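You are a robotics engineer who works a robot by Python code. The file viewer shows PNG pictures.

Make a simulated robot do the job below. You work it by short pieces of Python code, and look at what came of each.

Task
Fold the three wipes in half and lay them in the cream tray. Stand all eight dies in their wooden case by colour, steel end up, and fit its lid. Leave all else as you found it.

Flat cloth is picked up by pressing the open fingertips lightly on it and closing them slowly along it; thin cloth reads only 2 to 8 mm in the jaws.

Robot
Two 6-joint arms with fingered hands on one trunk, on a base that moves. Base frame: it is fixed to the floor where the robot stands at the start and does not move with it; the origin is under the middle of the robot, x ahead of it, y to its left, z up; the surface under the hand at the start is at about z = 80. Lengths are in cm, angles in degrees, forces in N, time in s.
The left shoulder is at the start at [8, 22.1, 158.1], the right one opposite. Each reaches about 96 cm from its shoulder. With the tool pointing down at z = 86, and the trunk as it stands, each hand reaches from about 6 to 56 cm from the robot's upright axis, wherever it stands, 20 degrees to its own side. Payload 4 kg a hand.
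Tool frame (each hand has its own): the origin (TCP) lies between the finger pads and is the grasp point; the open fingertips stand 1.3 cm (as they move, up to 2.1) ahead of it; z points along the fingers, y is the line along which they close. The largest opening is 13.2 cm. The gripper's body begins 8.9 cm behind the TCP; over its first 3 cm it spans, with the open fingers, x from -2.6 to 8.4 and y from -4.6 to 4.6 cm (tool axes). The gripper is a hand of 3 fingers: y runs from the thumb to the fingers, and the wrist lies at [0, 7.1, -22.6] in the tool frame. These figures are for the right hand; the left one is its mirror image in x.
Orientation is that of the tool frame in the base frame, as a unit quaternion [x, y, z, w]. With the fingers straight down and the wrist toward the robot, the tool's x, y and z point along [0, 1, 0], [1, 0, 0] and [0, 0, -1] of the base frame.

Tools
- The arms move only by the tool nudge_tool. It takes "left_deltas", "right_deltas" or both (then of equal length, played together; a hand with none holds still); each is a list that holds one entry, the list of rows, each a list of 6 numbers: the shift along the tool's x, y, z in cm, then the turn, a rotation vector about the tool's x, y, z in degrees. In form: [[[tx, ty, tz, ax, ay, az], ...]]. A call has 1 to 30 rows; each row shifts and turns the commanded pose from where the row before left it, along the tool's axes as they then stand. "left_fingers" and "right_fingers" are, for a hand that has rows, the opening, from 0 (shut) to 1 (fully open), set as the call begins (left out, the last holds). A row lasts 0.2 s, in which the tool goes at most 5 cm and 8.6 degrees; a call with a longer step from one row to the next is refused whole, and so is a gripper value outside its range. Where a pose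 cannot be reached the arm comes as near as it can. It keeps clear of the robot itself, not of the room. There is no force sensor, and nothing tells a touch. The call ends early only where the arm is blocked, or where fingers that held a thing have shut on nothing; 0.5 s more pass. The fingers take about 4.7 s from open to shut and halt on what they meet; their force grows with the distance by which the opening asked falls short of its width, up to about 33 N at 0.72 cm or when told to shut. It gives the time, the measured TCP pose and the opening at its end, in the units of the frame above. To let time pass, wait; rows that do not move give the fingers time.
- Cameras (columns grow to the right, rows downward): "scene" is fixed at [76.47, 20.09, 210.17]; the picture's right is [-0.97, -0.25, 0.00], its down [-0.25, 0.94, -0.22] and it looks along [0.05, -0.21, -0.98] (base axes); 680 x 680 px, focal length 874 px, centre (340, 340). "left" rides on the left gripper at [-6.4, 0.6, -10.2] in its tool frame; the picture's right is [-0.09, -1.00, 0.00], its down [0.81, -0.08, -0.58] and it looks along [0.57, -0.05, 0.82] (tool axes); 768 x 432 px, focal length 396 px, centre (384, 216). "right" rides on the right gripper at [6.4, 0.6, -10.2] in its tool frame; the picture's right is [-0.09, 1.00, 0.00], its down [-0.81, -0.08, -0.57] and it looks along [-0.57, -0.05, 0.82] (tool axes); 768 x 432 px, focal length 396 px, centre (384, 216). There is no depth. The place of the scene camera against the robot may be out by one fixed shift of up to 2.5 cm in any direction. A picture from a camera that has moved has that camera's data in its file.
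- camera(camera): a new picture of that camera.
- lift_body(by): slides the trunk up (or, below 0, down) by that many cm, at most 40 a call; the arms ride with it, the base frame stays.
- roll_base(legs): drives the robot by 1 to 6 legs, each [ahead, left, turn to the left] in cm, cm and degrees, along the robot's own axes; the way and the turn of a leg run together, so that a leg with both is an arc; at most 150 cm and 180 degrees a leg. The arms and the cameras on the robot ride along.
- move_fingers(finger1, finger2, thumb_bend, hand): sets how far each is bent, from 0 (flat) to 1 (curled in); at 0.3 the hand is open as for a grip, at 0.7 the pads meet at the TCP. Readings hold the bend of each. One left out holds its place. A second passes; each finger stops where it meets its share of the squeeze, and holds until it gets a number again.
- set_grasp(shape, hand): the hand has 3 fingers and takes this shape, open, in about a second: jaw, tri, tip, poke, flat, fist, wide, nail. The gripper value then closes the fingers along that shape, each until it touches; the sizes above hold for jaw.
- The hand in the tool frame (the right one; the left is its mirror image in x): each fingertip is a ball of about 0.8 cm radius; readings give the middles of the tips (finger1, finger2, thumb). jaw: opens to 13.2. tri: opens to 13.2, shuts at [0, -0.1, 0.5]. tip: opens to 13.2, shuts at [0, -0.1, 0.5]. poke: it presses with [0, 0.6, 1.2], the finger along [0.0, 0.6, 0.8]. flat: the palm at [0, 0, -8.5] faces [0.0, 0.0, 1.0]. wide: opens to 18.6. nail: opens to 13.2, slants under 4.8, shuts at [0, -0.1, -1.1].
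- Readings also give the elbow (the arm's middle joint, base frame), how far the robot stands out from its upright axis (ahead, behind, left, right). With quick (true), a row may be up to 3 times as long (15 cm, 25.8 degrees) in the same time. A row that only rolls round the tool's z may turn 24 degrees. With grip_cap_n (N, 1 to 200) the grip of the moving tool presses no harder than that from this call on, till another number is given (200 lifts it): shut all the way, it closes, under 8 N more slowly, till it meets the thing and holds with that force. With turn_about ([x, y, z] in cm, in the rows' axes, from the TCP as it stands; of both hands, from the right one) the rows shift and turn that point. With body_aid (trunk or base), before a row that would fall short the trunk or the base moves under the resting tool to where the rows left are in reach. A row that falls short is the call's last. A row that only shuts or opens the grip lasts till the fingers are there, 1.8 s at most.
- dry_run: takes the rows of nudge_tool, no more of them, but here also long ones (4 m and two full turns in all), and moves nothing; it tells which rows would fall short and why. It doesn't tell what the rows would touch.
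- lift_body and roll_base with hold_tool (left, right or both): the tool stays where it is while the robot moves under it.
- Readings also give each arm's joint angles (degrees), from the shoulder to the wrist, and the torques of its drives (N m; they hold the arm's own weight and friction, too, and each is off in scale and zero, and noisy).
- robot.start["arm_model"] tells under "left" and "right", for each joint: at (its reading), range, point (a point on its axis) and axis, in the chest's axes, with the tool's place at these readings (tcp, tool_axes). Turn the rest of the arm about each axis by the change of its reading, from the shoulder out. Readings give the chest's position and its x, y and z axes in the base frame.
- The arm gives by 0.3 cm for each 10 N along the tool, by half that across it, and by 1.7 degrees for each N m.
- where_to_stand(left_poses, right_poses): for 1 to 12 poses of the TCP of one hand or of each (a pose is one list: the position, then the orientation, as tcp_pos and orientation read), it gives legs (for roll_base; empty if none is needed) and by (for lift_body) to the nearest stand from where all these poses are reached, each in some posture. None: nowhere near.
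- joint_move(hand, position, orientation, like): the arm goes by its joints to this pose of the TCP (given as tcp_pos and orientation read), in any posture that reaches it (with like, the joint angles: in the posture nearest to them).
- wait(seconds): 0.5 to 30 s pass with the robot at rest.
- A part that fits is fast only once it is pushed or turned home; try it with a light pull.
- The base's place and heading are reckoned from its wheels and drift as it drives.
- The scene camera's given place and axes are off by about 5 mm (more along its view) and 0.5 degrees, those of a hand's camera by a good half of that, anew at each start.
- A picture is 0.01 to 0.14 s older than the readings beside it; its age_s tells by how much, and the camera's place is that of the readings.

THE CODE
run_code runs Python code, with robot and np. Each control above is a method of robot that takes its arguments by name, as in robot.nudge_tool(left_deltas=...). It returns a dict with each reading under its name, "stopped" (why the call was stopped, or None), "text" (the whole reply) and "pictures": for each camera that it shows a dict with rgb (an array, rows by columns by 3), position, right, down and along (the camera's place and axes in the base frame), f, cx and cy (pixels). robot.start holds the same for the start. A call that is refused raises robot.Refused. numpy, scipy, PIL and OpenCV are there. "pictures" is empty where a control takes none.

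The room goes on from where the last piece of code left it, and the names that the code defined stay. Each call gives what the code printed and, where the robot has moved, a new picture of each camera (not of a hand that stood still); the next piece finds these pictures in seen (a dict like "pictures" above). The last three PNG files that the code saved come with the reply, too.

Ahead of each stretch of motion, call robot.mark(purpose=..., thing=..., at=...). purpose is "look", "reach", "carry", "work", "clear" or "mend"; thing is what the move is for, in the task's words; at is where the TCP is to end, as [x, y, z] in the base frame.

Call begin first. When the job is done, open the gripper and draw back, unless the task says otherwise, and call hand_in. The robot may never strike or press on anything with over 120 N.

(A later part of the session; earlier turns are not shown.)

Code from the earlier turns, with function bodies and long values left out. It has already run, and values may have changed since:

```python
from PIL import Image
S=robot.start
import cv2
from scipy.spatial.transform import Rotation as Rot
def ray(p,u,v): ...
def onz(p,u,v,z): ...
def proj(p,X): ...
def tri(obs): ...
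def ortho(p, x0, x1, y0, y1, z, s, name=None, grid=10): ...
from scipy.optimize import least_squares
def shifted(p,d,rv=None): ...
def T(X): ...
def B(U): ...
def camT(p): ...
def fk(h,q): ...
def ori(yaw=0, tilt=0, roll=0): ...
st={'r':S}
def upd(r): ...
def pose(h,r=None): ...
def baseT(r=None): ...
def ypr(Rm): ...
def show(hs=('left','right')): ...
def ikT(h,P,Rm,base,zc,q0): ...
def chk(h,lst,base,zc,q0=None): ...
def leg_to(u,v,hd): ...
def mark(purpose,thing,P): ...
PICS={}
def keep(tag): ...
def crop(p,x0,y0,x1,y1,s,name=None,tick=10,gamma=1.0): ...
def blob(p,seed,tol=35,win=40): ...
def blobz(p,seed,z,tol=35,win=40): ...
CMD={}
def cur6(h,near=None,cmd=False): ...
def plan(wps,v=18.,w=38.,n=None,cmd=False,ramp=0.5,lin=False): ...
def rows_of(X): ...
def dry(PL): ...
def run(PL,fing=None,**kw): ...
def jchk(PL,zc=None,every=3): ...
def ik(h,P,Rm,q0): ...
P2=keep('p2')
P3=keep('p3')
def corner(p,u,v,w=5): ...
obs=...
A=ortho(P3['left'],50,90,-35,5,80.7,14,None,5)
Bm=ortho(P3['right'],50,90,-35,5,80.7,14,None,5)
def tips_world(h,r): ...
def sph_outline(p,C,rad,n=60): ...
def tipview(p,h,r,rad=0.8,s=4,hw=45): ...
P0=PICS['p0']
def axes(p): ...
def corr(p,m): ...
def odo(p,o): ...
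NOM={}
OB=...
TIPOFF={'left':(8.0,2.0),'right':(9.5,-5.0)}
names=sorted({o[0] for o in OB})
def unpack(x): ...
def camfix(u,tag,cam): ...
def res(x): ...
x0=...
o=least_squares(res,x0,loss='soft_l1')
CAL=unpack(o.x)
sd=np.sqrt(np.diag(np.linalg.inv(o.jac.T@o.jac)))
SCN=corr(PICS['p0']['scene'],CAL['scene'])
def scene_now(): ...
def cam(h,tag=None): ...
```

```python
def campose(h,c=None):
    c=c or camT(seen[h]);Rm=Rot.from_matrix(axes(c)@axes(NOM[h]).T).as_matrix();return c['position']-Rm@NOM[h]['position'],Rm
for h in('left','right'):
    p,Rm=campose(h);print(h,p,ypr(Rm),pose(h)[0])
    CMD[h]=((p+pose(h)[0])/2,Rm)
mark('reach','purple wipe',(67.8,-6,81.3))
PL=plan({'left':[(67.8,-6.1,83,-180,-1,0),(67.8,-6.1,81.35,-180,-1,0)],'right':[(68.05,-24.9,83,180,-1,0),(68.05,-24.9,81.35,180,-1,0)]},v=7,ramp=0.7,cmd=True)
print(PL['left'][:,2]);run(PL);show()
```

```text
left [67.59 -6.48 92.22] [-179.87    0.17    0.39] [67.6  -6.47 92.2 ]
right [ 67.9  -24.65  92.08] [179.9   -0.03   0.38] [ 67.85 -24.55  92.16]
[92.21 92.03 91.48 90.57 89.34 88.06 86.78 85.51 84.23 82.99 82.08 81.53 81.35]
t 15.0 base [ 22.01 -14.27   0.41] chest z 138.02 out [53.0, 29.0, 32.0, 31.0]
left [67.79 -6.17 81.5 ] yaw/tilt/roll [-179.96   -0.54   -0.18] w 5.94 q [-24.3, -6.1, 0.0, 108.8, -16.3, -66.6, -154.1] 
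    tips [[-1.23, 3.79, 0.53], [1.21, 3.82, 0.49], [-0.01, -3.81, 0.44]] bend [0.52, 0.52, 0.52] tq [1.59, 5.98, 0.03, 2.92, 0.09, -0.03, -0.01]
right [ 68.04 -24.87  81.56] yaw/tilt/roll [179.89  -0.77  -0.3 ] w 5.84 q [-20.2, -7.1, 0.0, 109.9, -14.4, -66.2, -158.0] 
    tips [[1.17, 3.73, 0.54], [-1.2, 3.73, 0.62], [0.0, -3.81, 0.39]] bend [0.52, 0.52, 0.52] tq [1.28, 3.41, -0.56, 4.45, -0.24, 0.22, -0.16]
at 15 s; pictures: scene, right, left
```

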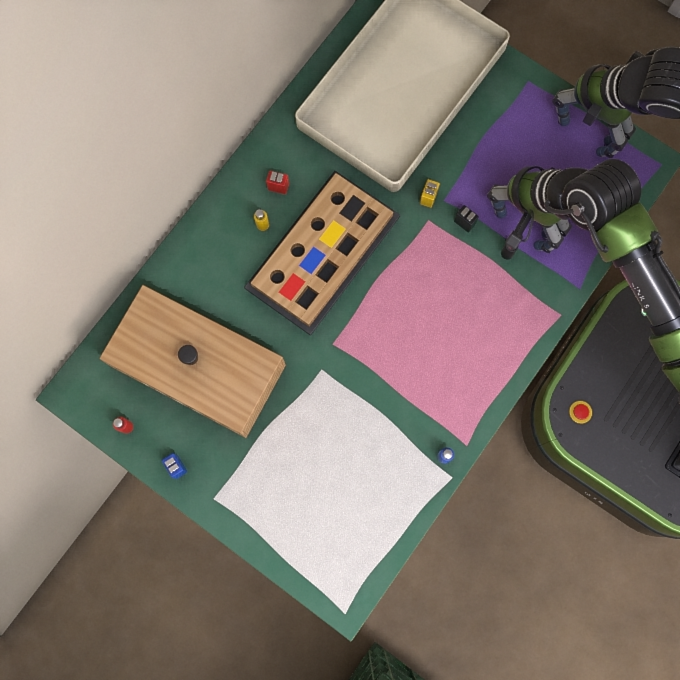

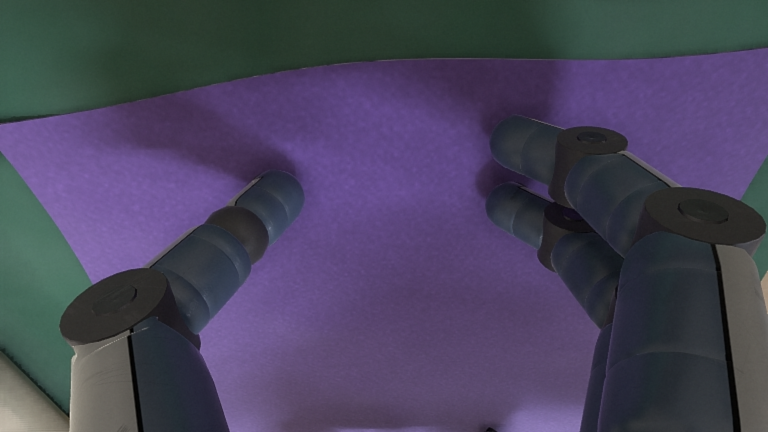

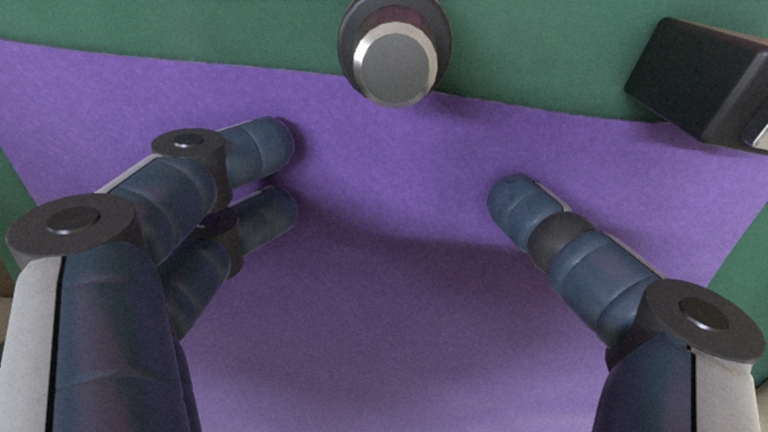

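```python
P4=keep('p4')
def hold(hs,n,fing=None,**kw):
    k={h+'_deltas':[[[0,0,0,0,0,0]]*n] for h in hs}
    if fing is not None:
        for h in hs:k[h+'_fingers']=float(fing)
    return upd(robot.nudge_tool(**k,**kw))
mark('work','purple wipe',(67.8,-6,81.3))
hold(('left','right'),8,0.0);show()
```

```text
t 19.4 base [ 22.01 -14.27   0.41] chest z 138.0 out [52.0, 29.0, 32.0, 31.0]
left [67.85 -6.22 81.41] yaw/tilt/roll [-179.95   -0.77   -0.3 ] w 0.35 q [-24.3, -6.0, 0.0, 108.6, -16.1, -66.6, -154.2] 
    tips [[-1.22, 0.14, 0.07], [1.2, -0.5, 0.2], [0.03, -0.36, -0.18]] bend [0.74, 0.75, 0.83] tq [1.79, 5.92, -0.1, 3.54, -0.27, -0.24, -0.1]
right [ 68.09 -24.83  81.62] yaw/tilt/roll [179.89  -0.93  -0.33] w 0.46 q [-20.3, -7.0, 0.0, 110.0, -14.3, -66.5, -158.0] 
    tips [[1.22, -0.8, 0.02], [-1.21, -0.82, 0.01], [-0.03, -1.1, -0.01]] bend [0.77, 0.77, 0.64] tq [1.19, 3.51, -0.95, 3.24, -0.29, -0.05, -0.18]
at 19 s; pictures: scene, right, left
```

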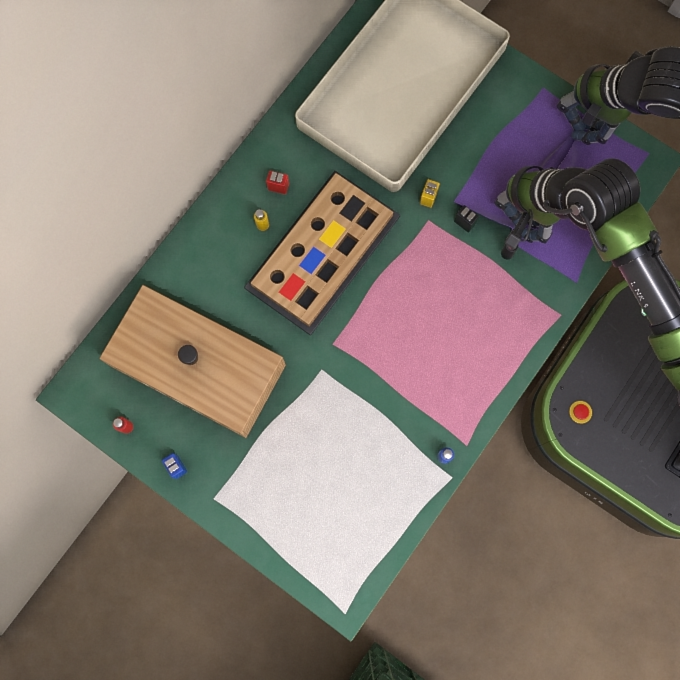

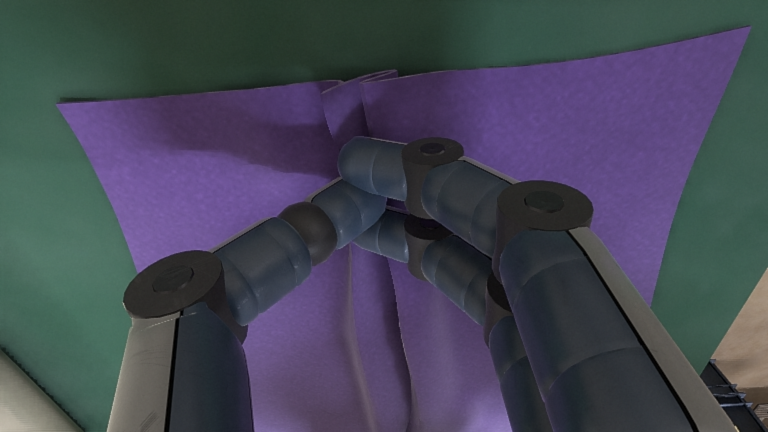

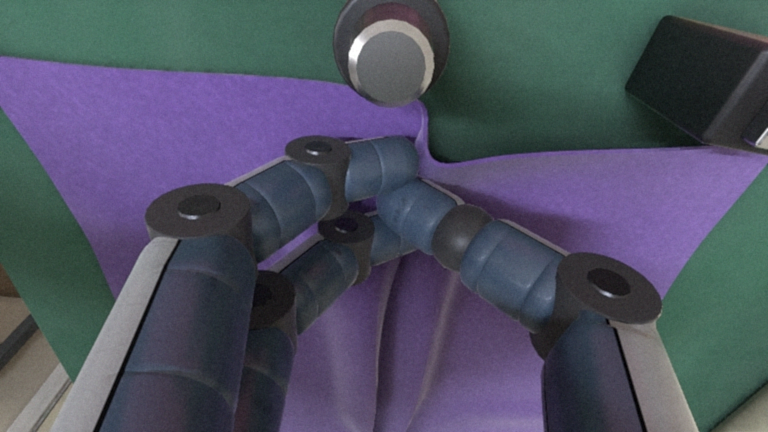

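```python
P5=keep('p5')
crop(P5['right'],260,40,480,300,4,'a.png',20,0.6)
crop(P5['left'],290,80,510,330,4,'b.png',20,0.6)
crop(P5['scene'],440,70,670,290,4,'c.png',20,0.7)
print(st['r']['text'])
```

```text
time: 19.4
left_tcp_pos: [61.42, -29.49, 81.41]
left_orientation: [-0.571, 0.821, 0.004, -0.006]
left_gripper_width: 0.35
left_shape: jaw
left_bend: [0.74, 0.75, 0.83]
left_fingertips: [[-1.22, 0.14, 0.07], [1.2, -0.5, 0.2], [0.03, -0.36, -0.18]]
left_joint angles: [-24.3, -6.0, 0.0, 108.6, -16.1, -66.6, -154.2]
left_joint torques: [1.79, 5.92, -0.1, 3.54, -0.27, -0.24, -0.1]
left_elbow: [30.6, -3.1, 100.3]
right_tcp_pos: [55.16, -47.01, 81.62]
right_orientation: [-0.57, 0.822, 0.005, -0.007]
right_gripper_width: 0.46
right_shape: jaw
right_bend: [0.77, 0.77, 0.64]
right_fingertips: [[1.22, -0.8, 0.02], [-1.21, -0.82, 0.01], [-0.03, -1.1, -0.01]]
right_joint angles: [-20.3, -7.0, 0.0, 110.0, -14.3, -66.5, -158.0]
right_joint torques: [1.19, 3.51, -0.95, 3.24, -0.29, -0.05, -0.18]
right_elbow: [14.7, -44.6, 100.3]
left joints allow a turn about the tool's z of: [10.0, -80.0]
right joints allow a turn about the tool's z of: [90.0, -10.0]
trunk travel left (down, up): [-63.2, 20.8]
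robot x, y, heading: [15.65, -21.05, -20.0]
stands out: [52.0, 29.0, 32.0, 31.0]
chest position: [15.65, -21.16, 138.0]
chest axes: [[0.939, -0.3439, -0.0007], [0.3439, 0.939, 0.0], [0.0006, -0.0002, 1.0]]
at 19 s; pictures: a.png, b.png, c.png
```

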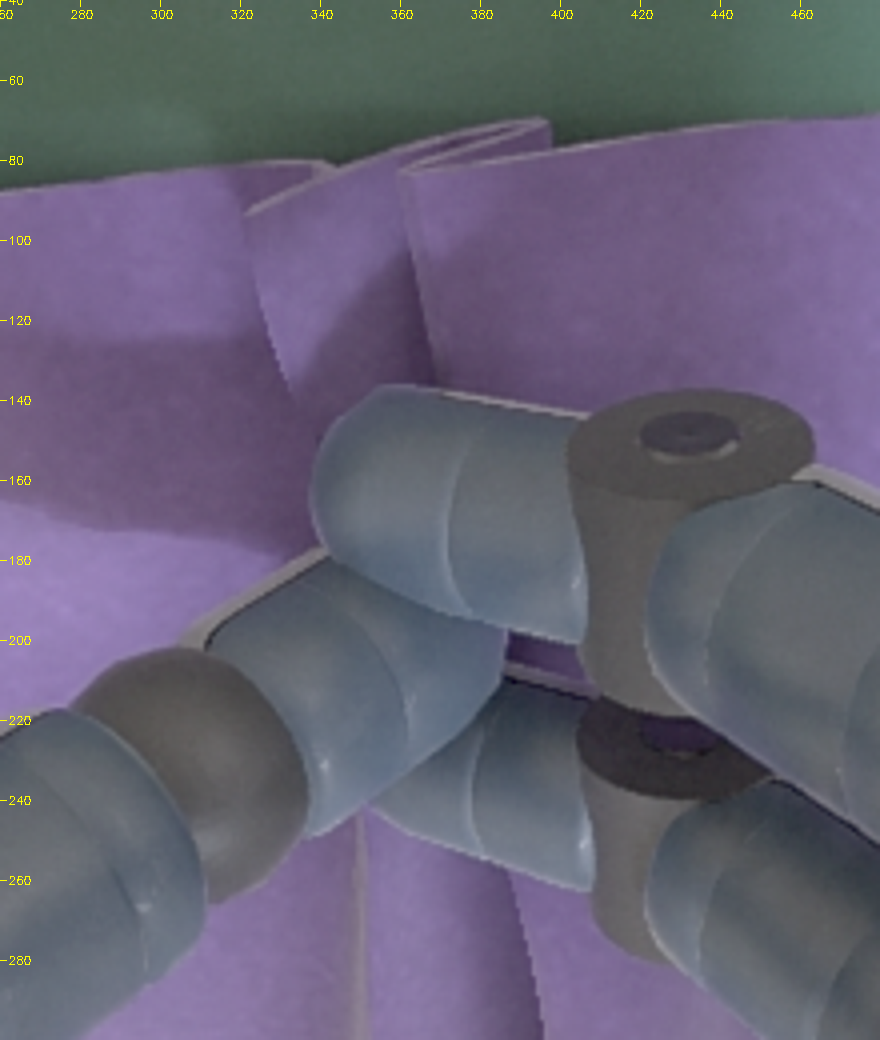

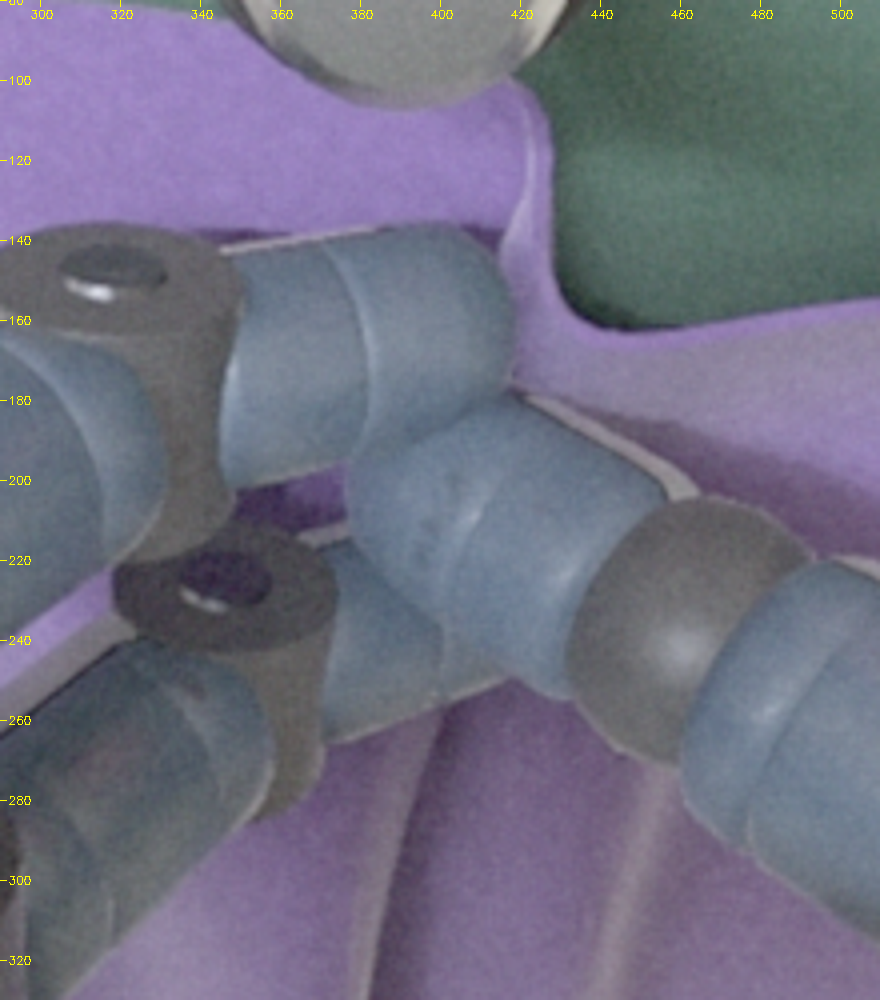

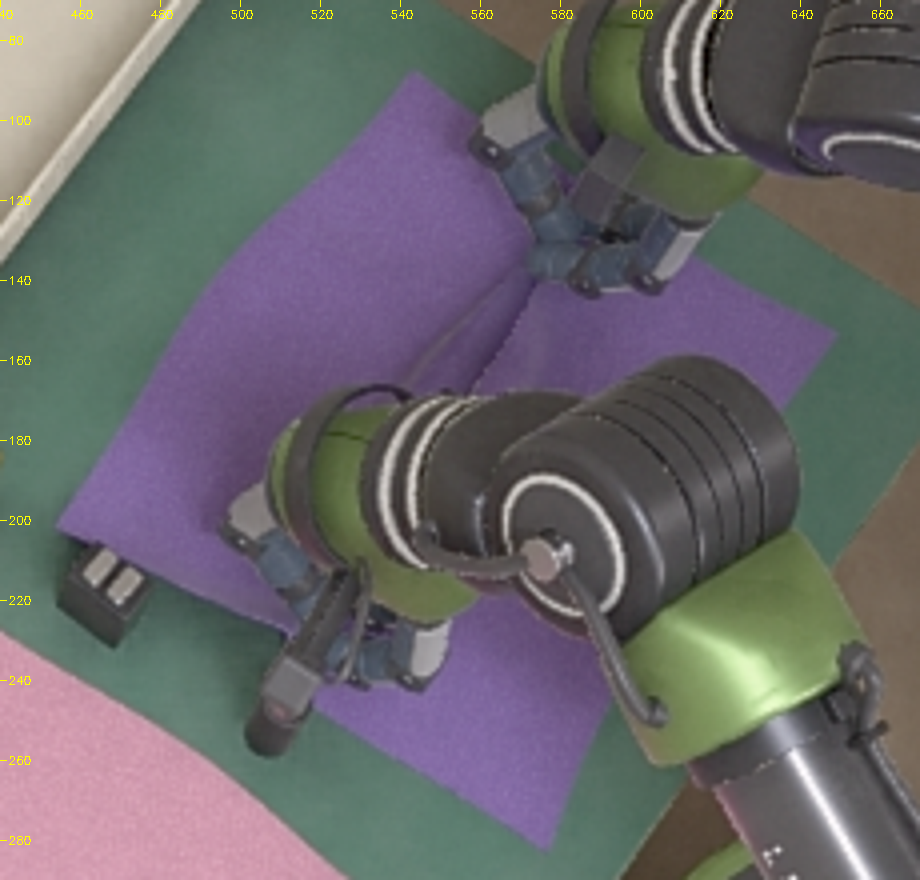

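```python
mark('work','purple wipe',(67.8,-6.4,96))
PL=plan({'left':[(67.8,-6.4,87,-180,0,0)],'right':[(68.05,-25.2,87,180,0,0)]},v=6,ramp=0.5,cmd=True)
run(PL);show()
```

```text
t 21.4 base [ 22.01 -14.27   0.41] chest z 138.0 out [52.0, 29.0, 32.0, 31.0]
left [67.77 -6.45 86.97] yaw/tilt/roll [-179.96   -0.1    -0.35] w 0.29 q [-24.9, -4.7, 0.0, 116.7, -15.9, -75.2, -156.2] 
    tips [[-1.23, 0.13, 0.0], [1.18, -0.65, 0.21], [0.01, -0.31, -0.16]] bend [0.74, 0.76, 0.83] tq [1.88, 8.42, -0.02, 4.77, -0.05, 0.11, -0.05]
right [ 68.04 -25.08  87.03] yaw/tilt/roll [179.89  -0.17  -0.44] w 0.38 q [-20.2, -6.1, 0.0, 118.2, -13.8, -74.6, -160.5] 
    tips [[1.22, -0.8, 0.02], [-1.16, -0.93, 0.11], [-0.12, -0.97, -0.11]] bend [0.77, 0.77, 0.65] tq [0.67, 6.3, -0.46, 6.77, -0.31, 0.36, -0.05]
at 21 s; pictures: scene, right, left
```

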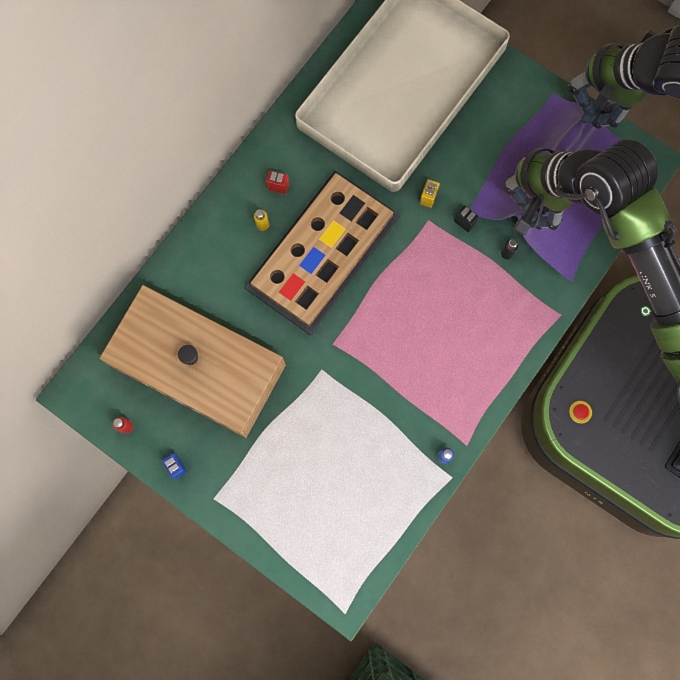

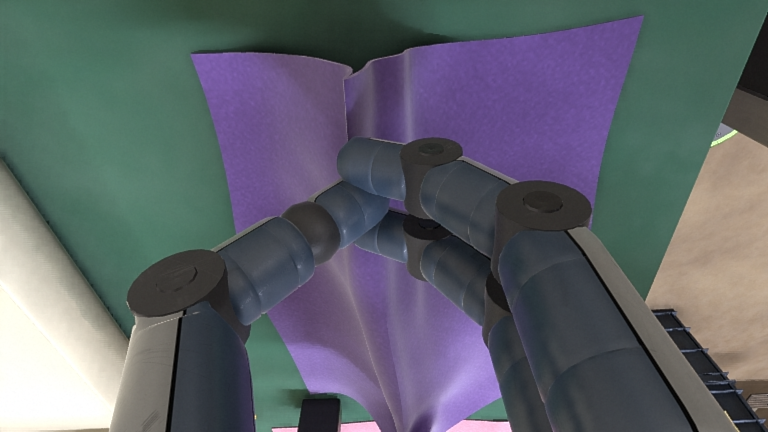

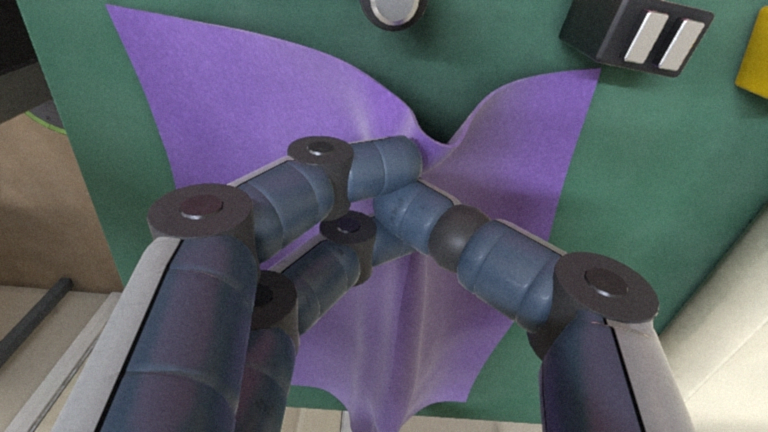

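```python
P6=keep('p6')
mark('carry','purple wipe',(90,-6.2,83))
PL=plan({'left':[(67.8,-6.4,96,-180,0,0),(72,-6.3,100,-180,0,0),(80,-6.2,100.5,-180,0,0)],'right':[(68.05,-25.2,96,180,0,0),(72,-25.1,100,180,0,0),(80,-25,100.5,180,0,0)]},v=9,ramp=0.7,cmd=True)
jchk(PL);run(PL);show()
```

```text
left max err 0.00 min [ -26.   -5.    0.  110.  -16.  -96. -166.] max [ -19.   20.    0.  128.  -12.  -76. -156.] step [1. 3. 0. 3. 1. 3. 1.]
right max err 0.00 min [ -20.   -7.    0.  112.  -13.  -96. -169.] max [ -14.   19.    0.  130.   -9.  -75. -161.] step [1. 3. 0. 3. 0. 3. 1.]
t 25.2 base [ 22.01 -14.27   0.41] chest z 138.0 out [64.0, 29.0, 31.0, 31.0]
left [ 80.02  -6.22 100.49] yaw/tilt/roll [-179.96   -0.2    -0.28] w 0.29 q [-18.2, 20.1, 0.0, 110.1, -11.2, -91.5, -166.1] 
    tips [[-1.23, 0.13, 0.0], [1.18, -0.65, 0.21], [0.01, -0.31, -0.16]] bend [0.74, 0.76, 0.83] tq [1.71, 18.81, 0.03, 3.78, -0.08, 0.3, -0.02]
right [ 79.97 -24.88 100.56] yaw/tilt/roll [179.88   0.18  -0.54] w 0.37 q [-15.2, 18.8, 0.0, 112.1, -10.4, -91.6, -168.6] 
    tips [[1.22, -0.8, 0.02], [-1.16, -0.93, 0.11], [-0.12, -0.97, -0.11]] bend [0.77, 0.77, 0.65] tq [0.45, 13.55, -0.67, 4.8, -0.39, 0.56, -0.07]
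at 25 s; pictures: scene, right, left
```

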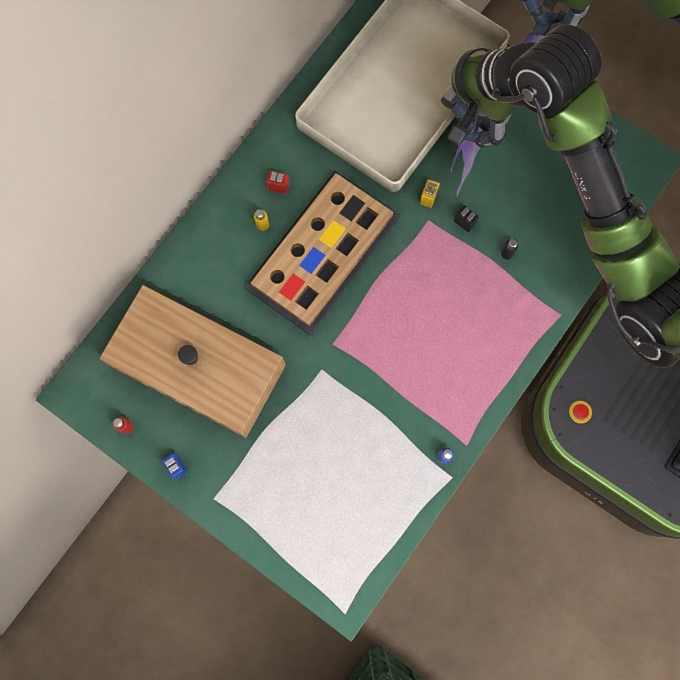

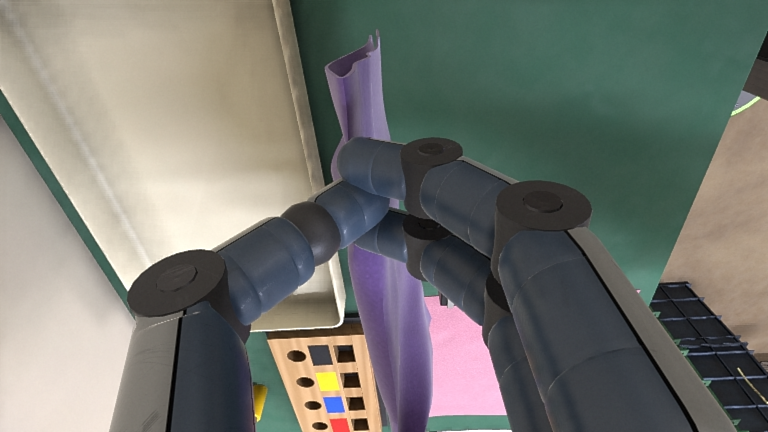

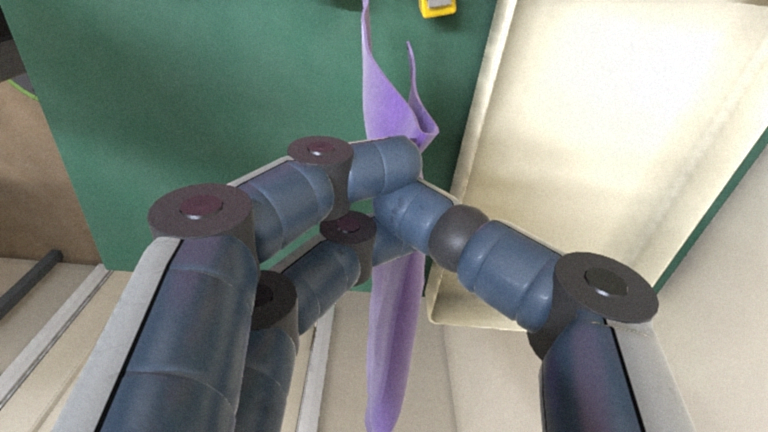

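```python
P7=keep('p7')
a1=crop(P7['right'],300,10,420,150,5,None,20,0.6)
a2=crop(P7['left'],340,0,460,140,5,None,20,0.8)
Image.fromarray(np.hstack([a1,a2])).save('a.png')
crop(P7['scene'],430,100,520,210,9,'b.png',10,0.7)
Sn=scene_now();Lc=cam('left');Rc=cam('right')
print(tri([(Sn,457,196),(Lc,366,-3)]),tri([(Sn,451,171),(Lc,408,42)]),tri([(Sn,457,196),(Lc,408,42)]))
# tray from both hand cameras
A=ortho(Lc,80,112,-36,6,83.9,14,None,5);Bm=ortho(Rc,80,112,-36,6,83.9,14,None,5)
Image.fromarray(np.hstack([A,Bm])).save('c.png')
```

```text
(array([78.32, -2.88, 85.02]), [0.0006734044048091972, 0.0006734044048372194]) (array([80.79, -4.31, 88.43]), [0.03158898065399456, 0.031588980654005755]) (array([80.92, -7.85, 71.97]), [1.0197868018031144, 1.0197868018031033])
at 25 s; pictures: a.png, b.png, c.png
```

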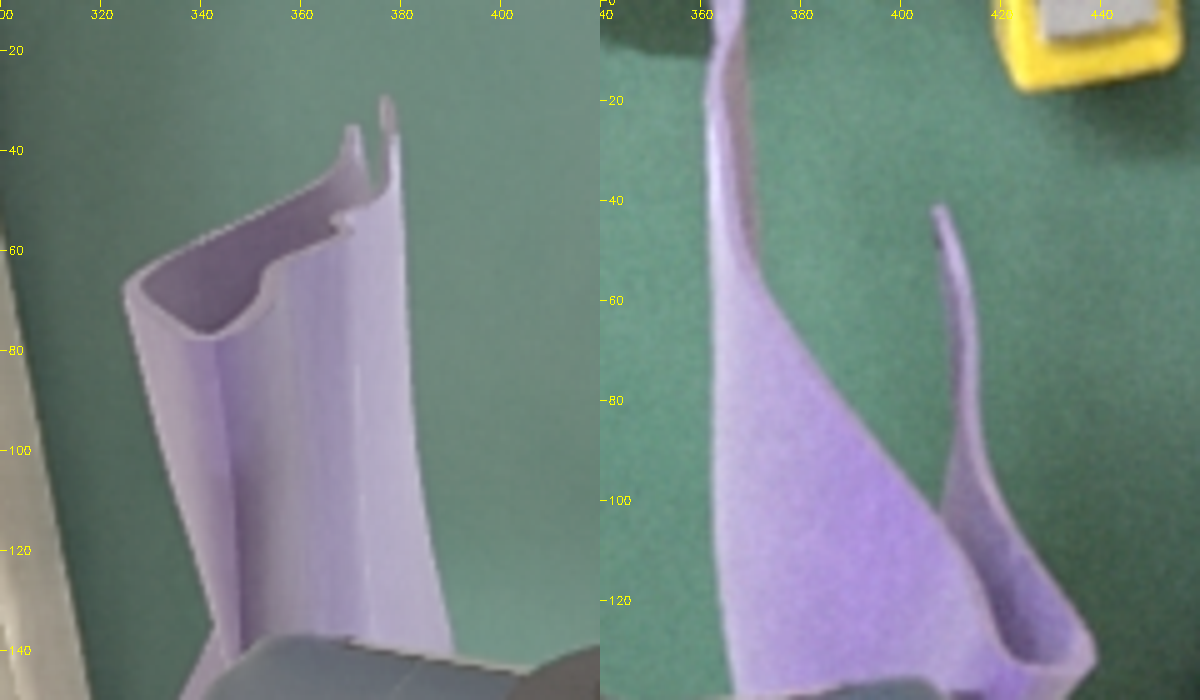

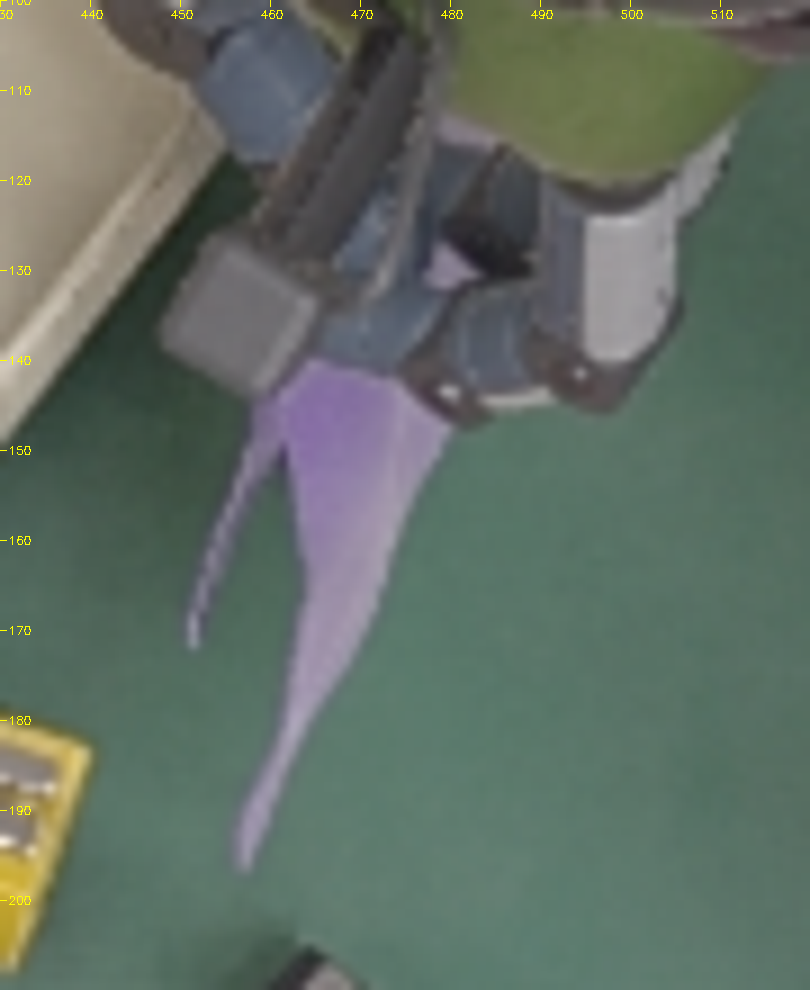

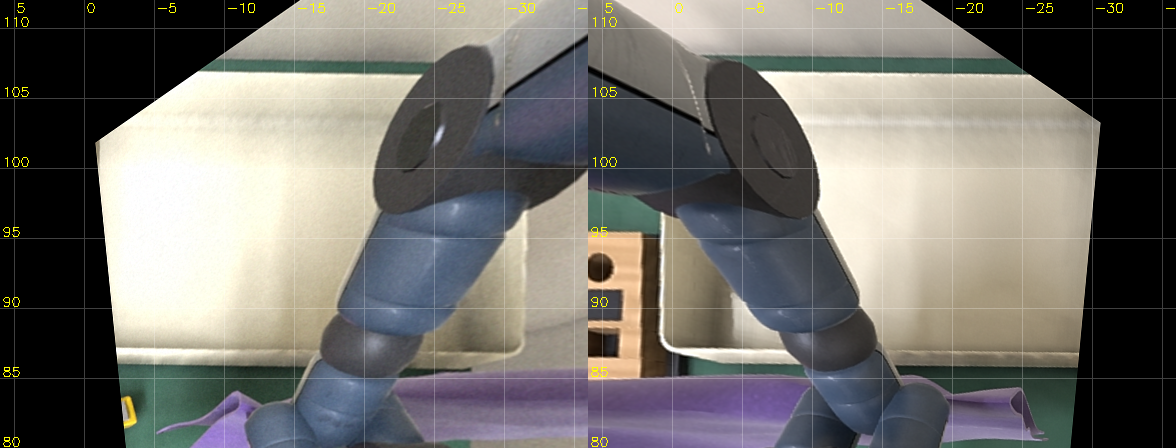

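```python
a1=crop(P7['right'],335,230,455,432,5,None,20,0.7)
a2=crop(P7['left'],340,230,460,432,5,None,20,0.8)
im=np.hstack([a1,a2])
for (u,v),col in(((366,-3),(255,0,0)),((408,42),(0,0,255))):
    for z in np.arange(83,92.1,1):
        q=proj(Rc,onz(Lc,u,v,z));cv2.circle(im,(int((q[0]-335)*5),int((q[1]-230)*5)),3,col,-1);cv2.putText(im,'%d'%z,(int((q[0]-335)*5)+5,int((q[1]-230)*5)),0,0.4,col,1)
for (u,v),col in(((377,29),(255,0,0)),((370,35),(0,0,255))):
    for z in np.arange(83,92.1,1):
        q=proj(Lc,onz(Rc,u,v,z));cv2.circle(im,(600+int((q[0]-340)*5),int((q[1]-230)*5)),3,col,-1);cv2.putText(im,'%d'%z,(600+int((q[0]-340)*5)+5,int((q[1]-230)*5)),0,0.4,col,1)
Image.fromarray(im).save('a.png')
for z in(85,87,89):print(z,onz(Rc,377,29,z),onz(Rc,370,35,z),onz(Sn,457,196,z),onz(Sn,451,171,z))
```

```text
85 [ 80.59 -27.08  85.  ] [ 81.05 -26.79  85.  ] [78.33 -2.89 85.  ] [81.32 -5.75 85.  ]
87 [ 80.52 -27.41  87.  ] [ 80.94 -27.14  87.  ] [78.08 -2.09 87.  ] [81.03 -4.9  87.  ]
89 [ 80.45 -27.73  89.  ] [ 80.84 -27.48  89.  ] [77.83 -1.29 89.  ] [80.73 -4.06 89.  ]
at 25 s; pictures: a.png
```

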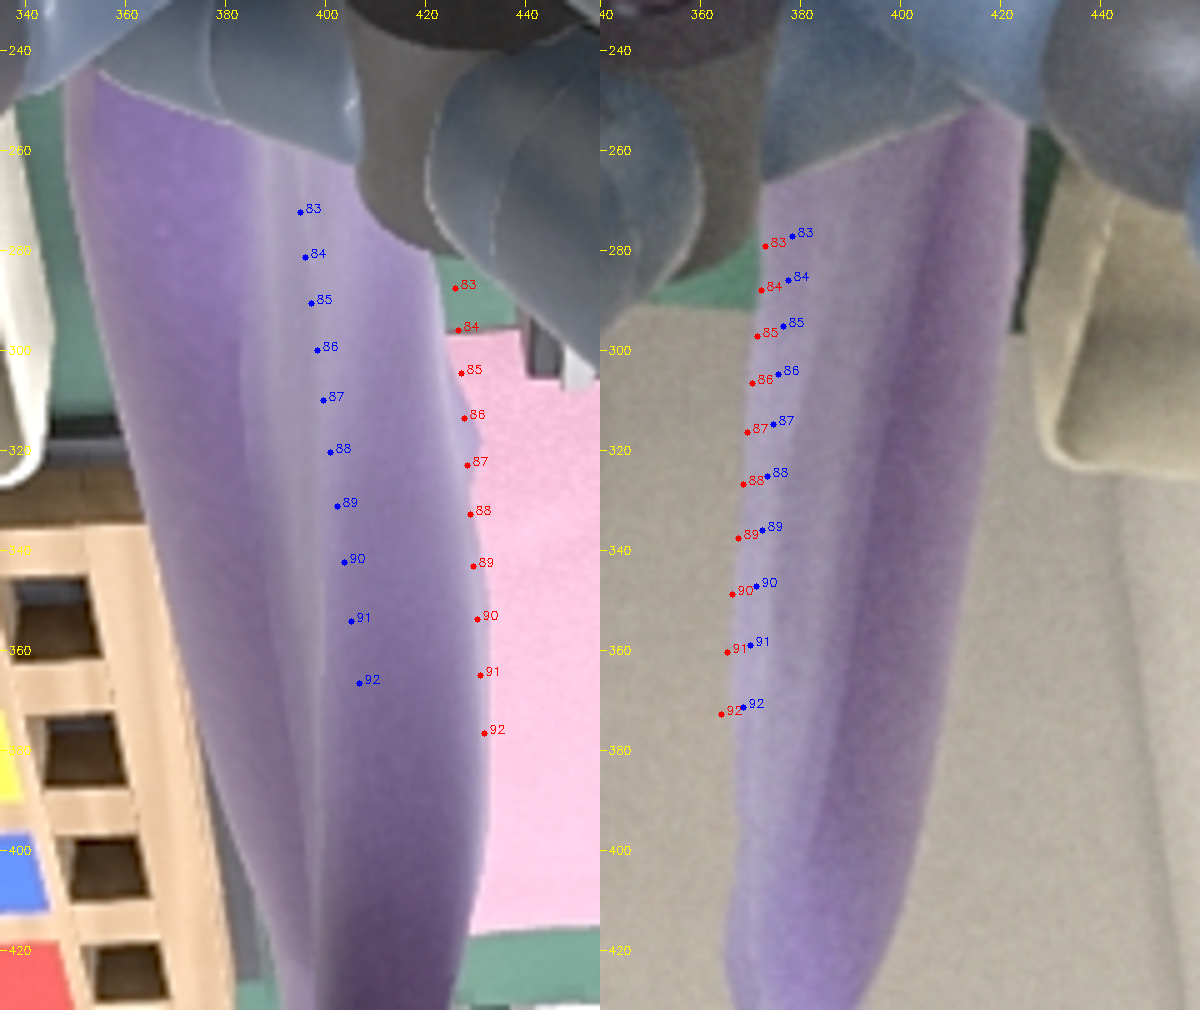

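```python
def toolpt(h,u,v,x):
    c=corr(NOM[h],CAL[h]);o,d=ray(c,u,v);return o+d*(x-o[0])/d[0]
print('finger joints closed',toolpt('right',432,148,2.1),toolpt('right',543,202,2.2),'thumb',toolpt('right',310,233,0.5),toolpt('right',175,278,1.1))
print('finger joints 5.9',toolpt('right',592,138,2.1),toolpt('right',703,210,2.2))
def both(path,vl,vr,du=0,yl=-180,yr=180):
    return {'left':[(u,vl,z,yl,t,0) for u,z,t in path],'right':[(u+du,vr,z,yr,t,0) for u,z,t in path]}
PL=plan(both([(96,100.5,10),(103.5,99.3,15),(104.8,96.3,15),(103.3,94.2,14),(97.5,89.3,8),(93,85.5,2),(91.2,84.0,0)],-6.0,-25.0),v=9,ramp=0.8,cmd=True)
jchk(PL);print(np.round(PL['left'][:,[0,2,4]],1).tolist())
d=robot.dry_run(**{h+'_deltas':[rows_of(X)[:30]] for h,X in PL.items()});print(d['text'])
if 'short' not in d['text'] and len(PL['left'])<=31:
    mark('carry','purple wipe',(91.2,-6,84));run(PL);show()
```

```text
finger joints closed [ 2.1   1.1  -1.54] [ 2.2   2.86 -4.4 ] thumb [ 0.5  -2.13 -2.51] [ 1.1  -4.53 -4.52]
finger joints 5.9 [ 2.1   4.88 -1.75] [ 2.2   5.31 -5.01]
left max err 0.00 min [ -19.   20.    0.   55.  -14.  -92. -167.] max [ -13.   45.    0.  110.  -11.  -46. -162.] step [0. 2. 0. 5. 1. 4. 1.]
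right max err 0.00 min [ -14.   19.    0.   59.  -12.  -92. -169.] max [ -10.   43.    0.  112.   -9.  -47. -166.] step [0. 2. 0. 5. 0. 4. 1.]
[[80.0, 100.5, 0.0], [80.2, 100.5, 0.1], [80.9, 100.5, 0.5], [82.0, 100.5, 1.2], [83.5, 100.5, 2.1], [85.2, 100.5, 3.2], [87.0, 100.5, 4.3], [88.7, 100.5, 5.4], [90.5, 100.5, 6.5], [92.2, 100.5, 7.6], [94.0, 100.5, 8.7], [95.7, 100.5, 9.8], [97.5, 100.5, 11.0], [99.2, 100.3, 12.4], [101.0, 100.1, 13.7], [102.7, 99.6, 14.7], [104.0, 98.7, 15.0], [104.7, 97.1, 15.0], [104.4, 95.4, 14.8], [103.2, 94.1, 14.0], [102.0, 92.9, 12.9], [100.7, 91.8, 11.5], [99.3, 90.7, 10.0], [97.9, 89.6, 8.5], [96.6, 88.5, 6.8], [95.2, 87.4, 5.0], [93.9, 86.2, 3.1], [92.7, 85.3, 1.7], [91.9, 84.6, 0.7], [91.4, 84.1, 0.2], [91.2, 84.0, 0.0]]
every row is in reach
left fingertips at the last pose, as now bent (base frame): [[83.7, -36.4, 84.0], [83.5, -38.9, 83.8], [83.7, -37.6, 84.2]]
right fingertips at the last pose, as now bent (base frame): [[77.2, -56.5, 84.1], [78.1, -54.3, 84.0], [77.8, -55.5, 84.2]]
t 32.6 base [ 22.01 -14.27   0.41] chest z 138.0 out [75.0, 29.0, 31.0, 31.0]
left [91.22 -6.13 83.95] yaw/tilt/roll [-179.96    0.12   -0.64] w 0.29 q [-14.5, 28.5, 0.0, 67.6, -10.4, -57.1, -163.1] 
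    tips [[-1.23, 0.13, 0.0], [1.18, -0.65, 0.21], [0.01, -0.31, -0.16]] bend [0.74, 0.76, 0.83] tq [1.58, 23.14, 0.04, 4.52, -0.14, 0.26, 0.0]
right [ 91.23 -24.86  84.06] yaw/tilt/roll [-179.8    -0.01   -0.41] w 0.37 q [-12.0, 27.3, 0.0, 69.7, -9.6, -57.8, -165.8] 
    tips [[1.22, -0.8, 0.02], [-1.16, -0.93, 0.11], [-0.12, -0.97, -0.11]] bend [0.77, 0.77, 0.65] tq [0.78, 15.98, -0.54, 5.88, -0.38, 0.53, -0.08]
at 33 s; pictures: scene, right, left
```

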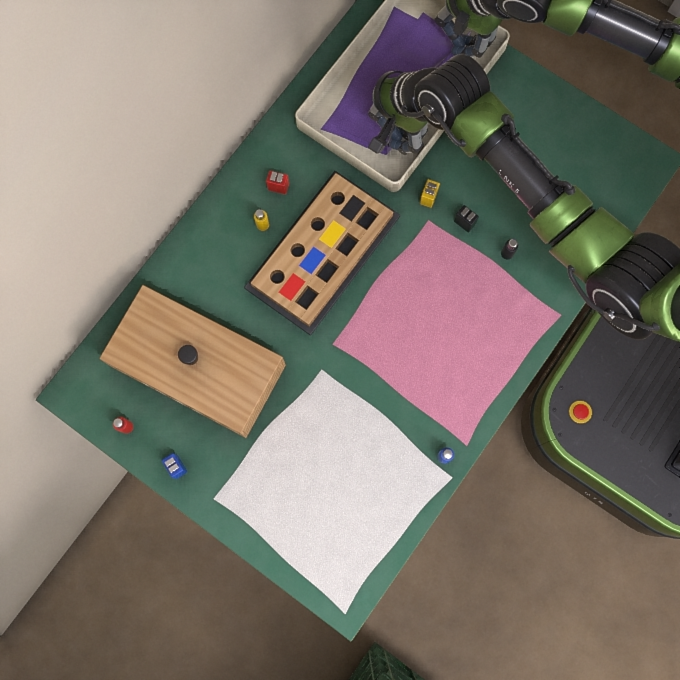

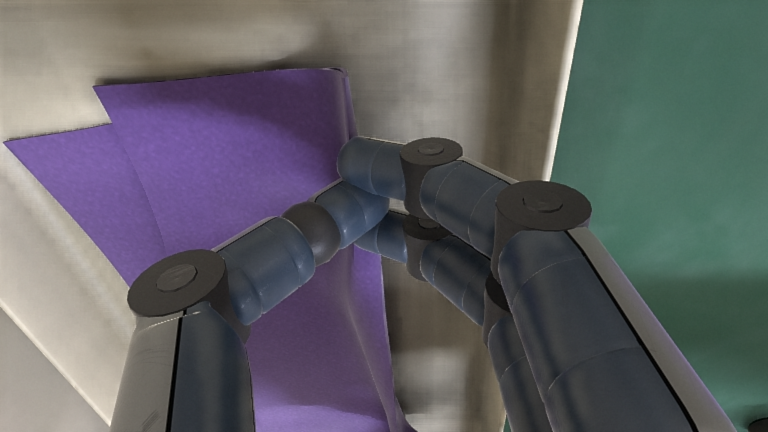

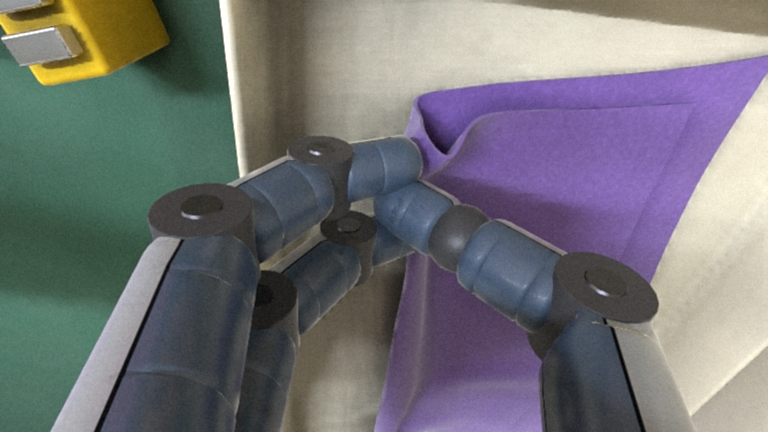

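```python
P8=keep('p8');Sn=scene_now();Lc=cam('left');Rc=cam('right')
A=ortho(Lc,84,110,-34,3,80.7,15,None,2);Bm=ortho(Rc,84,110,-34,3,80.7,15,None,2);C=ortho(Sn,84,110,-34,3,80.7,15,None,2)
g=lambda im:(255*(im/255.)**0.7).astype(np.uint8)
Image.fromarray(np.vstack([np.hstack([A,g(Bm)]),np.hstack([g(C),C*0])])).save('a.png')
crop(Rc,240,40,440,432,3,'b.png',20,0.55);crop(Lc,350,60,550,432,3,'c.png',20,0.8)
print('right',onz(Rc,93,87,80.9),onz(Rc,3,142,80.7),'left',onz(Lc,697,102,80.9),onz(Lc,775,54,80.7))
```

```text
right [101.24 -28.16  80.9 ] [105.79 -26.45  80.7 ] left [101.12  -3.36  80.9 ] [102.86  -1.72  80.7 ]
at 33 s; pictures: a.png, b.png, c.png
```

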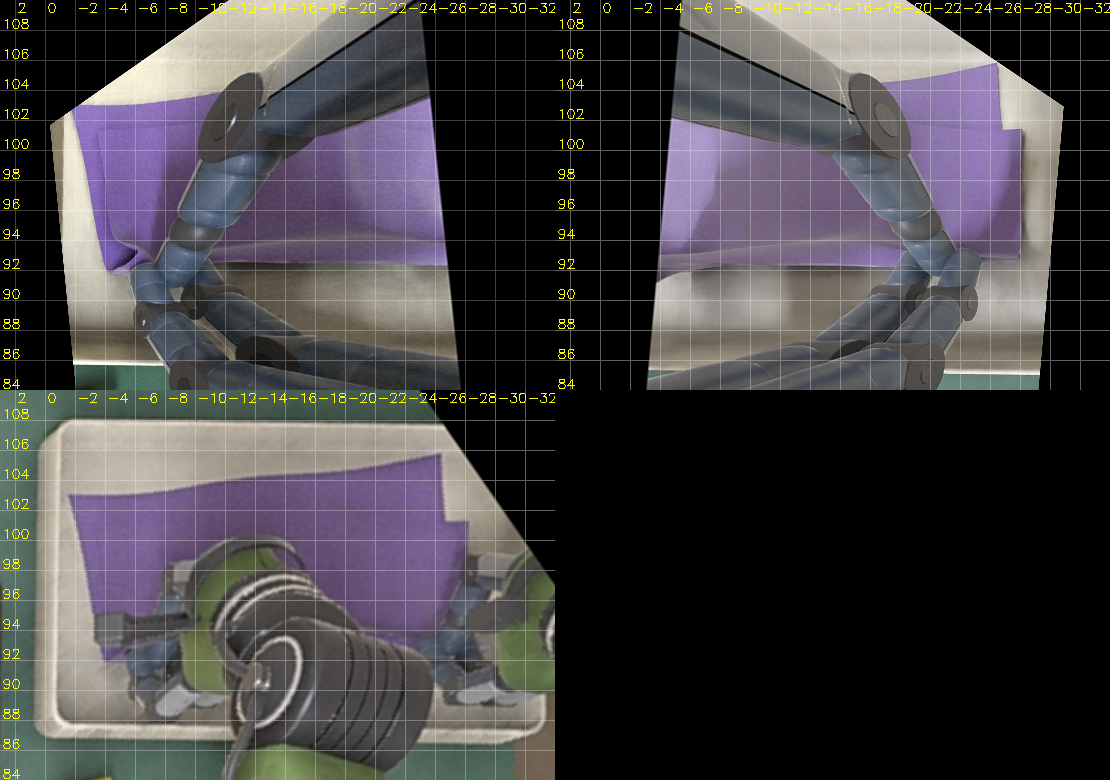

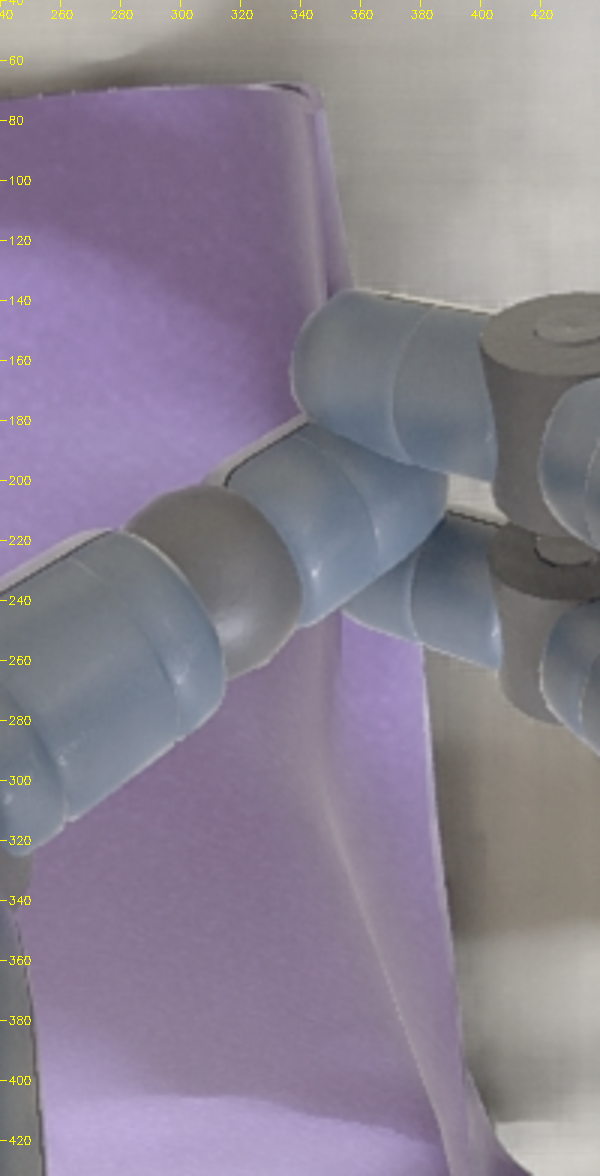

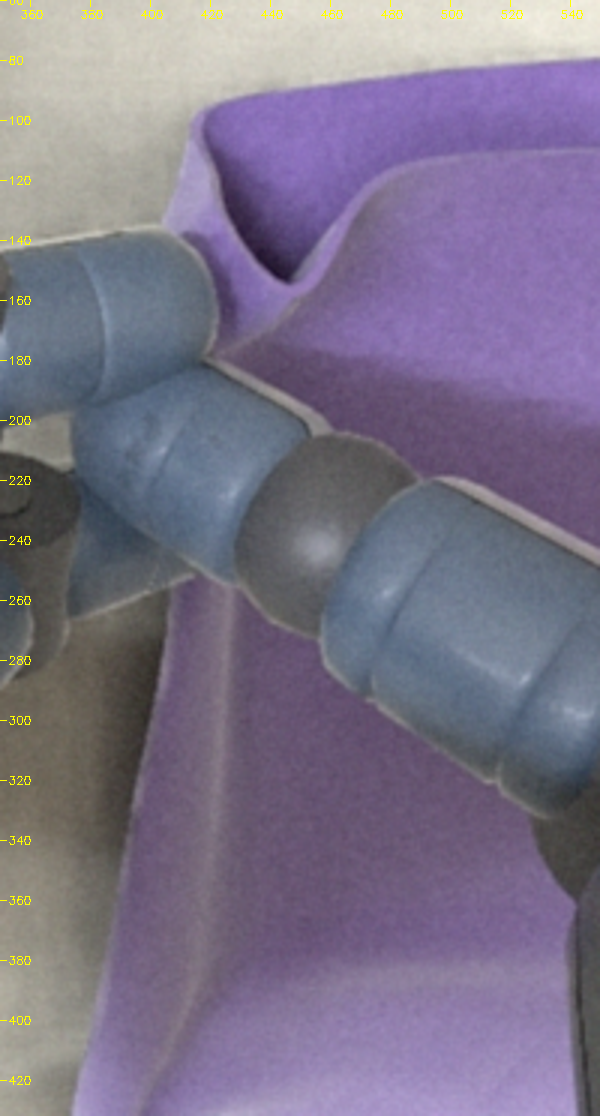

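```python
mark('carry','purple wipe',(89,-25,84.6))
PL=plan({'left':[(90.7,-6.0,84.3,-180,0,0)],'right':[(88.9,-25.2,84.7,180,0,0)]},v=5,ramp=0.4,cmd=True);run(PL)
mark('clear','purple wipe',(94,-25,87))
X={'left':np.array([[90.7,-6,84.3,-180,0,0]]*4),'right':np.array([[88.9,-25.2,84.7,180,0,0],[88.9,-25.2,84.9,180,0,0],[89.1,-25.2,85.2,180,0,0],[89.4,-25.2,85.4,180,0,0]])}
run(X,fing=0.21);show()
```

```text
t 35.2 base [ 22.01 -14.27   0.41] chest z 138.0 out [75.0, 29.0, 31.0, 31.0]
left [90.73 -6.14 84.22] yaw/tilt/roll [-179.96    0.02   -0.57] w 2.72 q [-14.6, 27.7, 0.0, 69.4, -10.4, -58.0, -163.1] 
    tips [[-1.23, 2.27, 0.5], [1.19, 2.19, 0.49], [-0.01, -2.33, 0.42]] bend [0.62, 0.62, 0.62] tq [1.36, 22.69, -0.1, 4.61, 0.0, 0.21, -0.01]
right [ 89.39 -25.12  85.41] yaw/tilt/roll [-179.8    -0.01   -0.41] w 2.74 q [-12.1, 24.2, 0.0, 76.8, -9.3, -61.8, -166.4] 
    tips [[1.18, 2.21, 0.52], [-1.2, 2.12, 0.53], [0.01, -2.32, 0.4]] bend [0.62, 0.62, 0.62] tq [1.56, 16.1, -0.45, 6.32, -0.14, 0.54, -0.11]
at 35 s; pictures: scene, right, left
```

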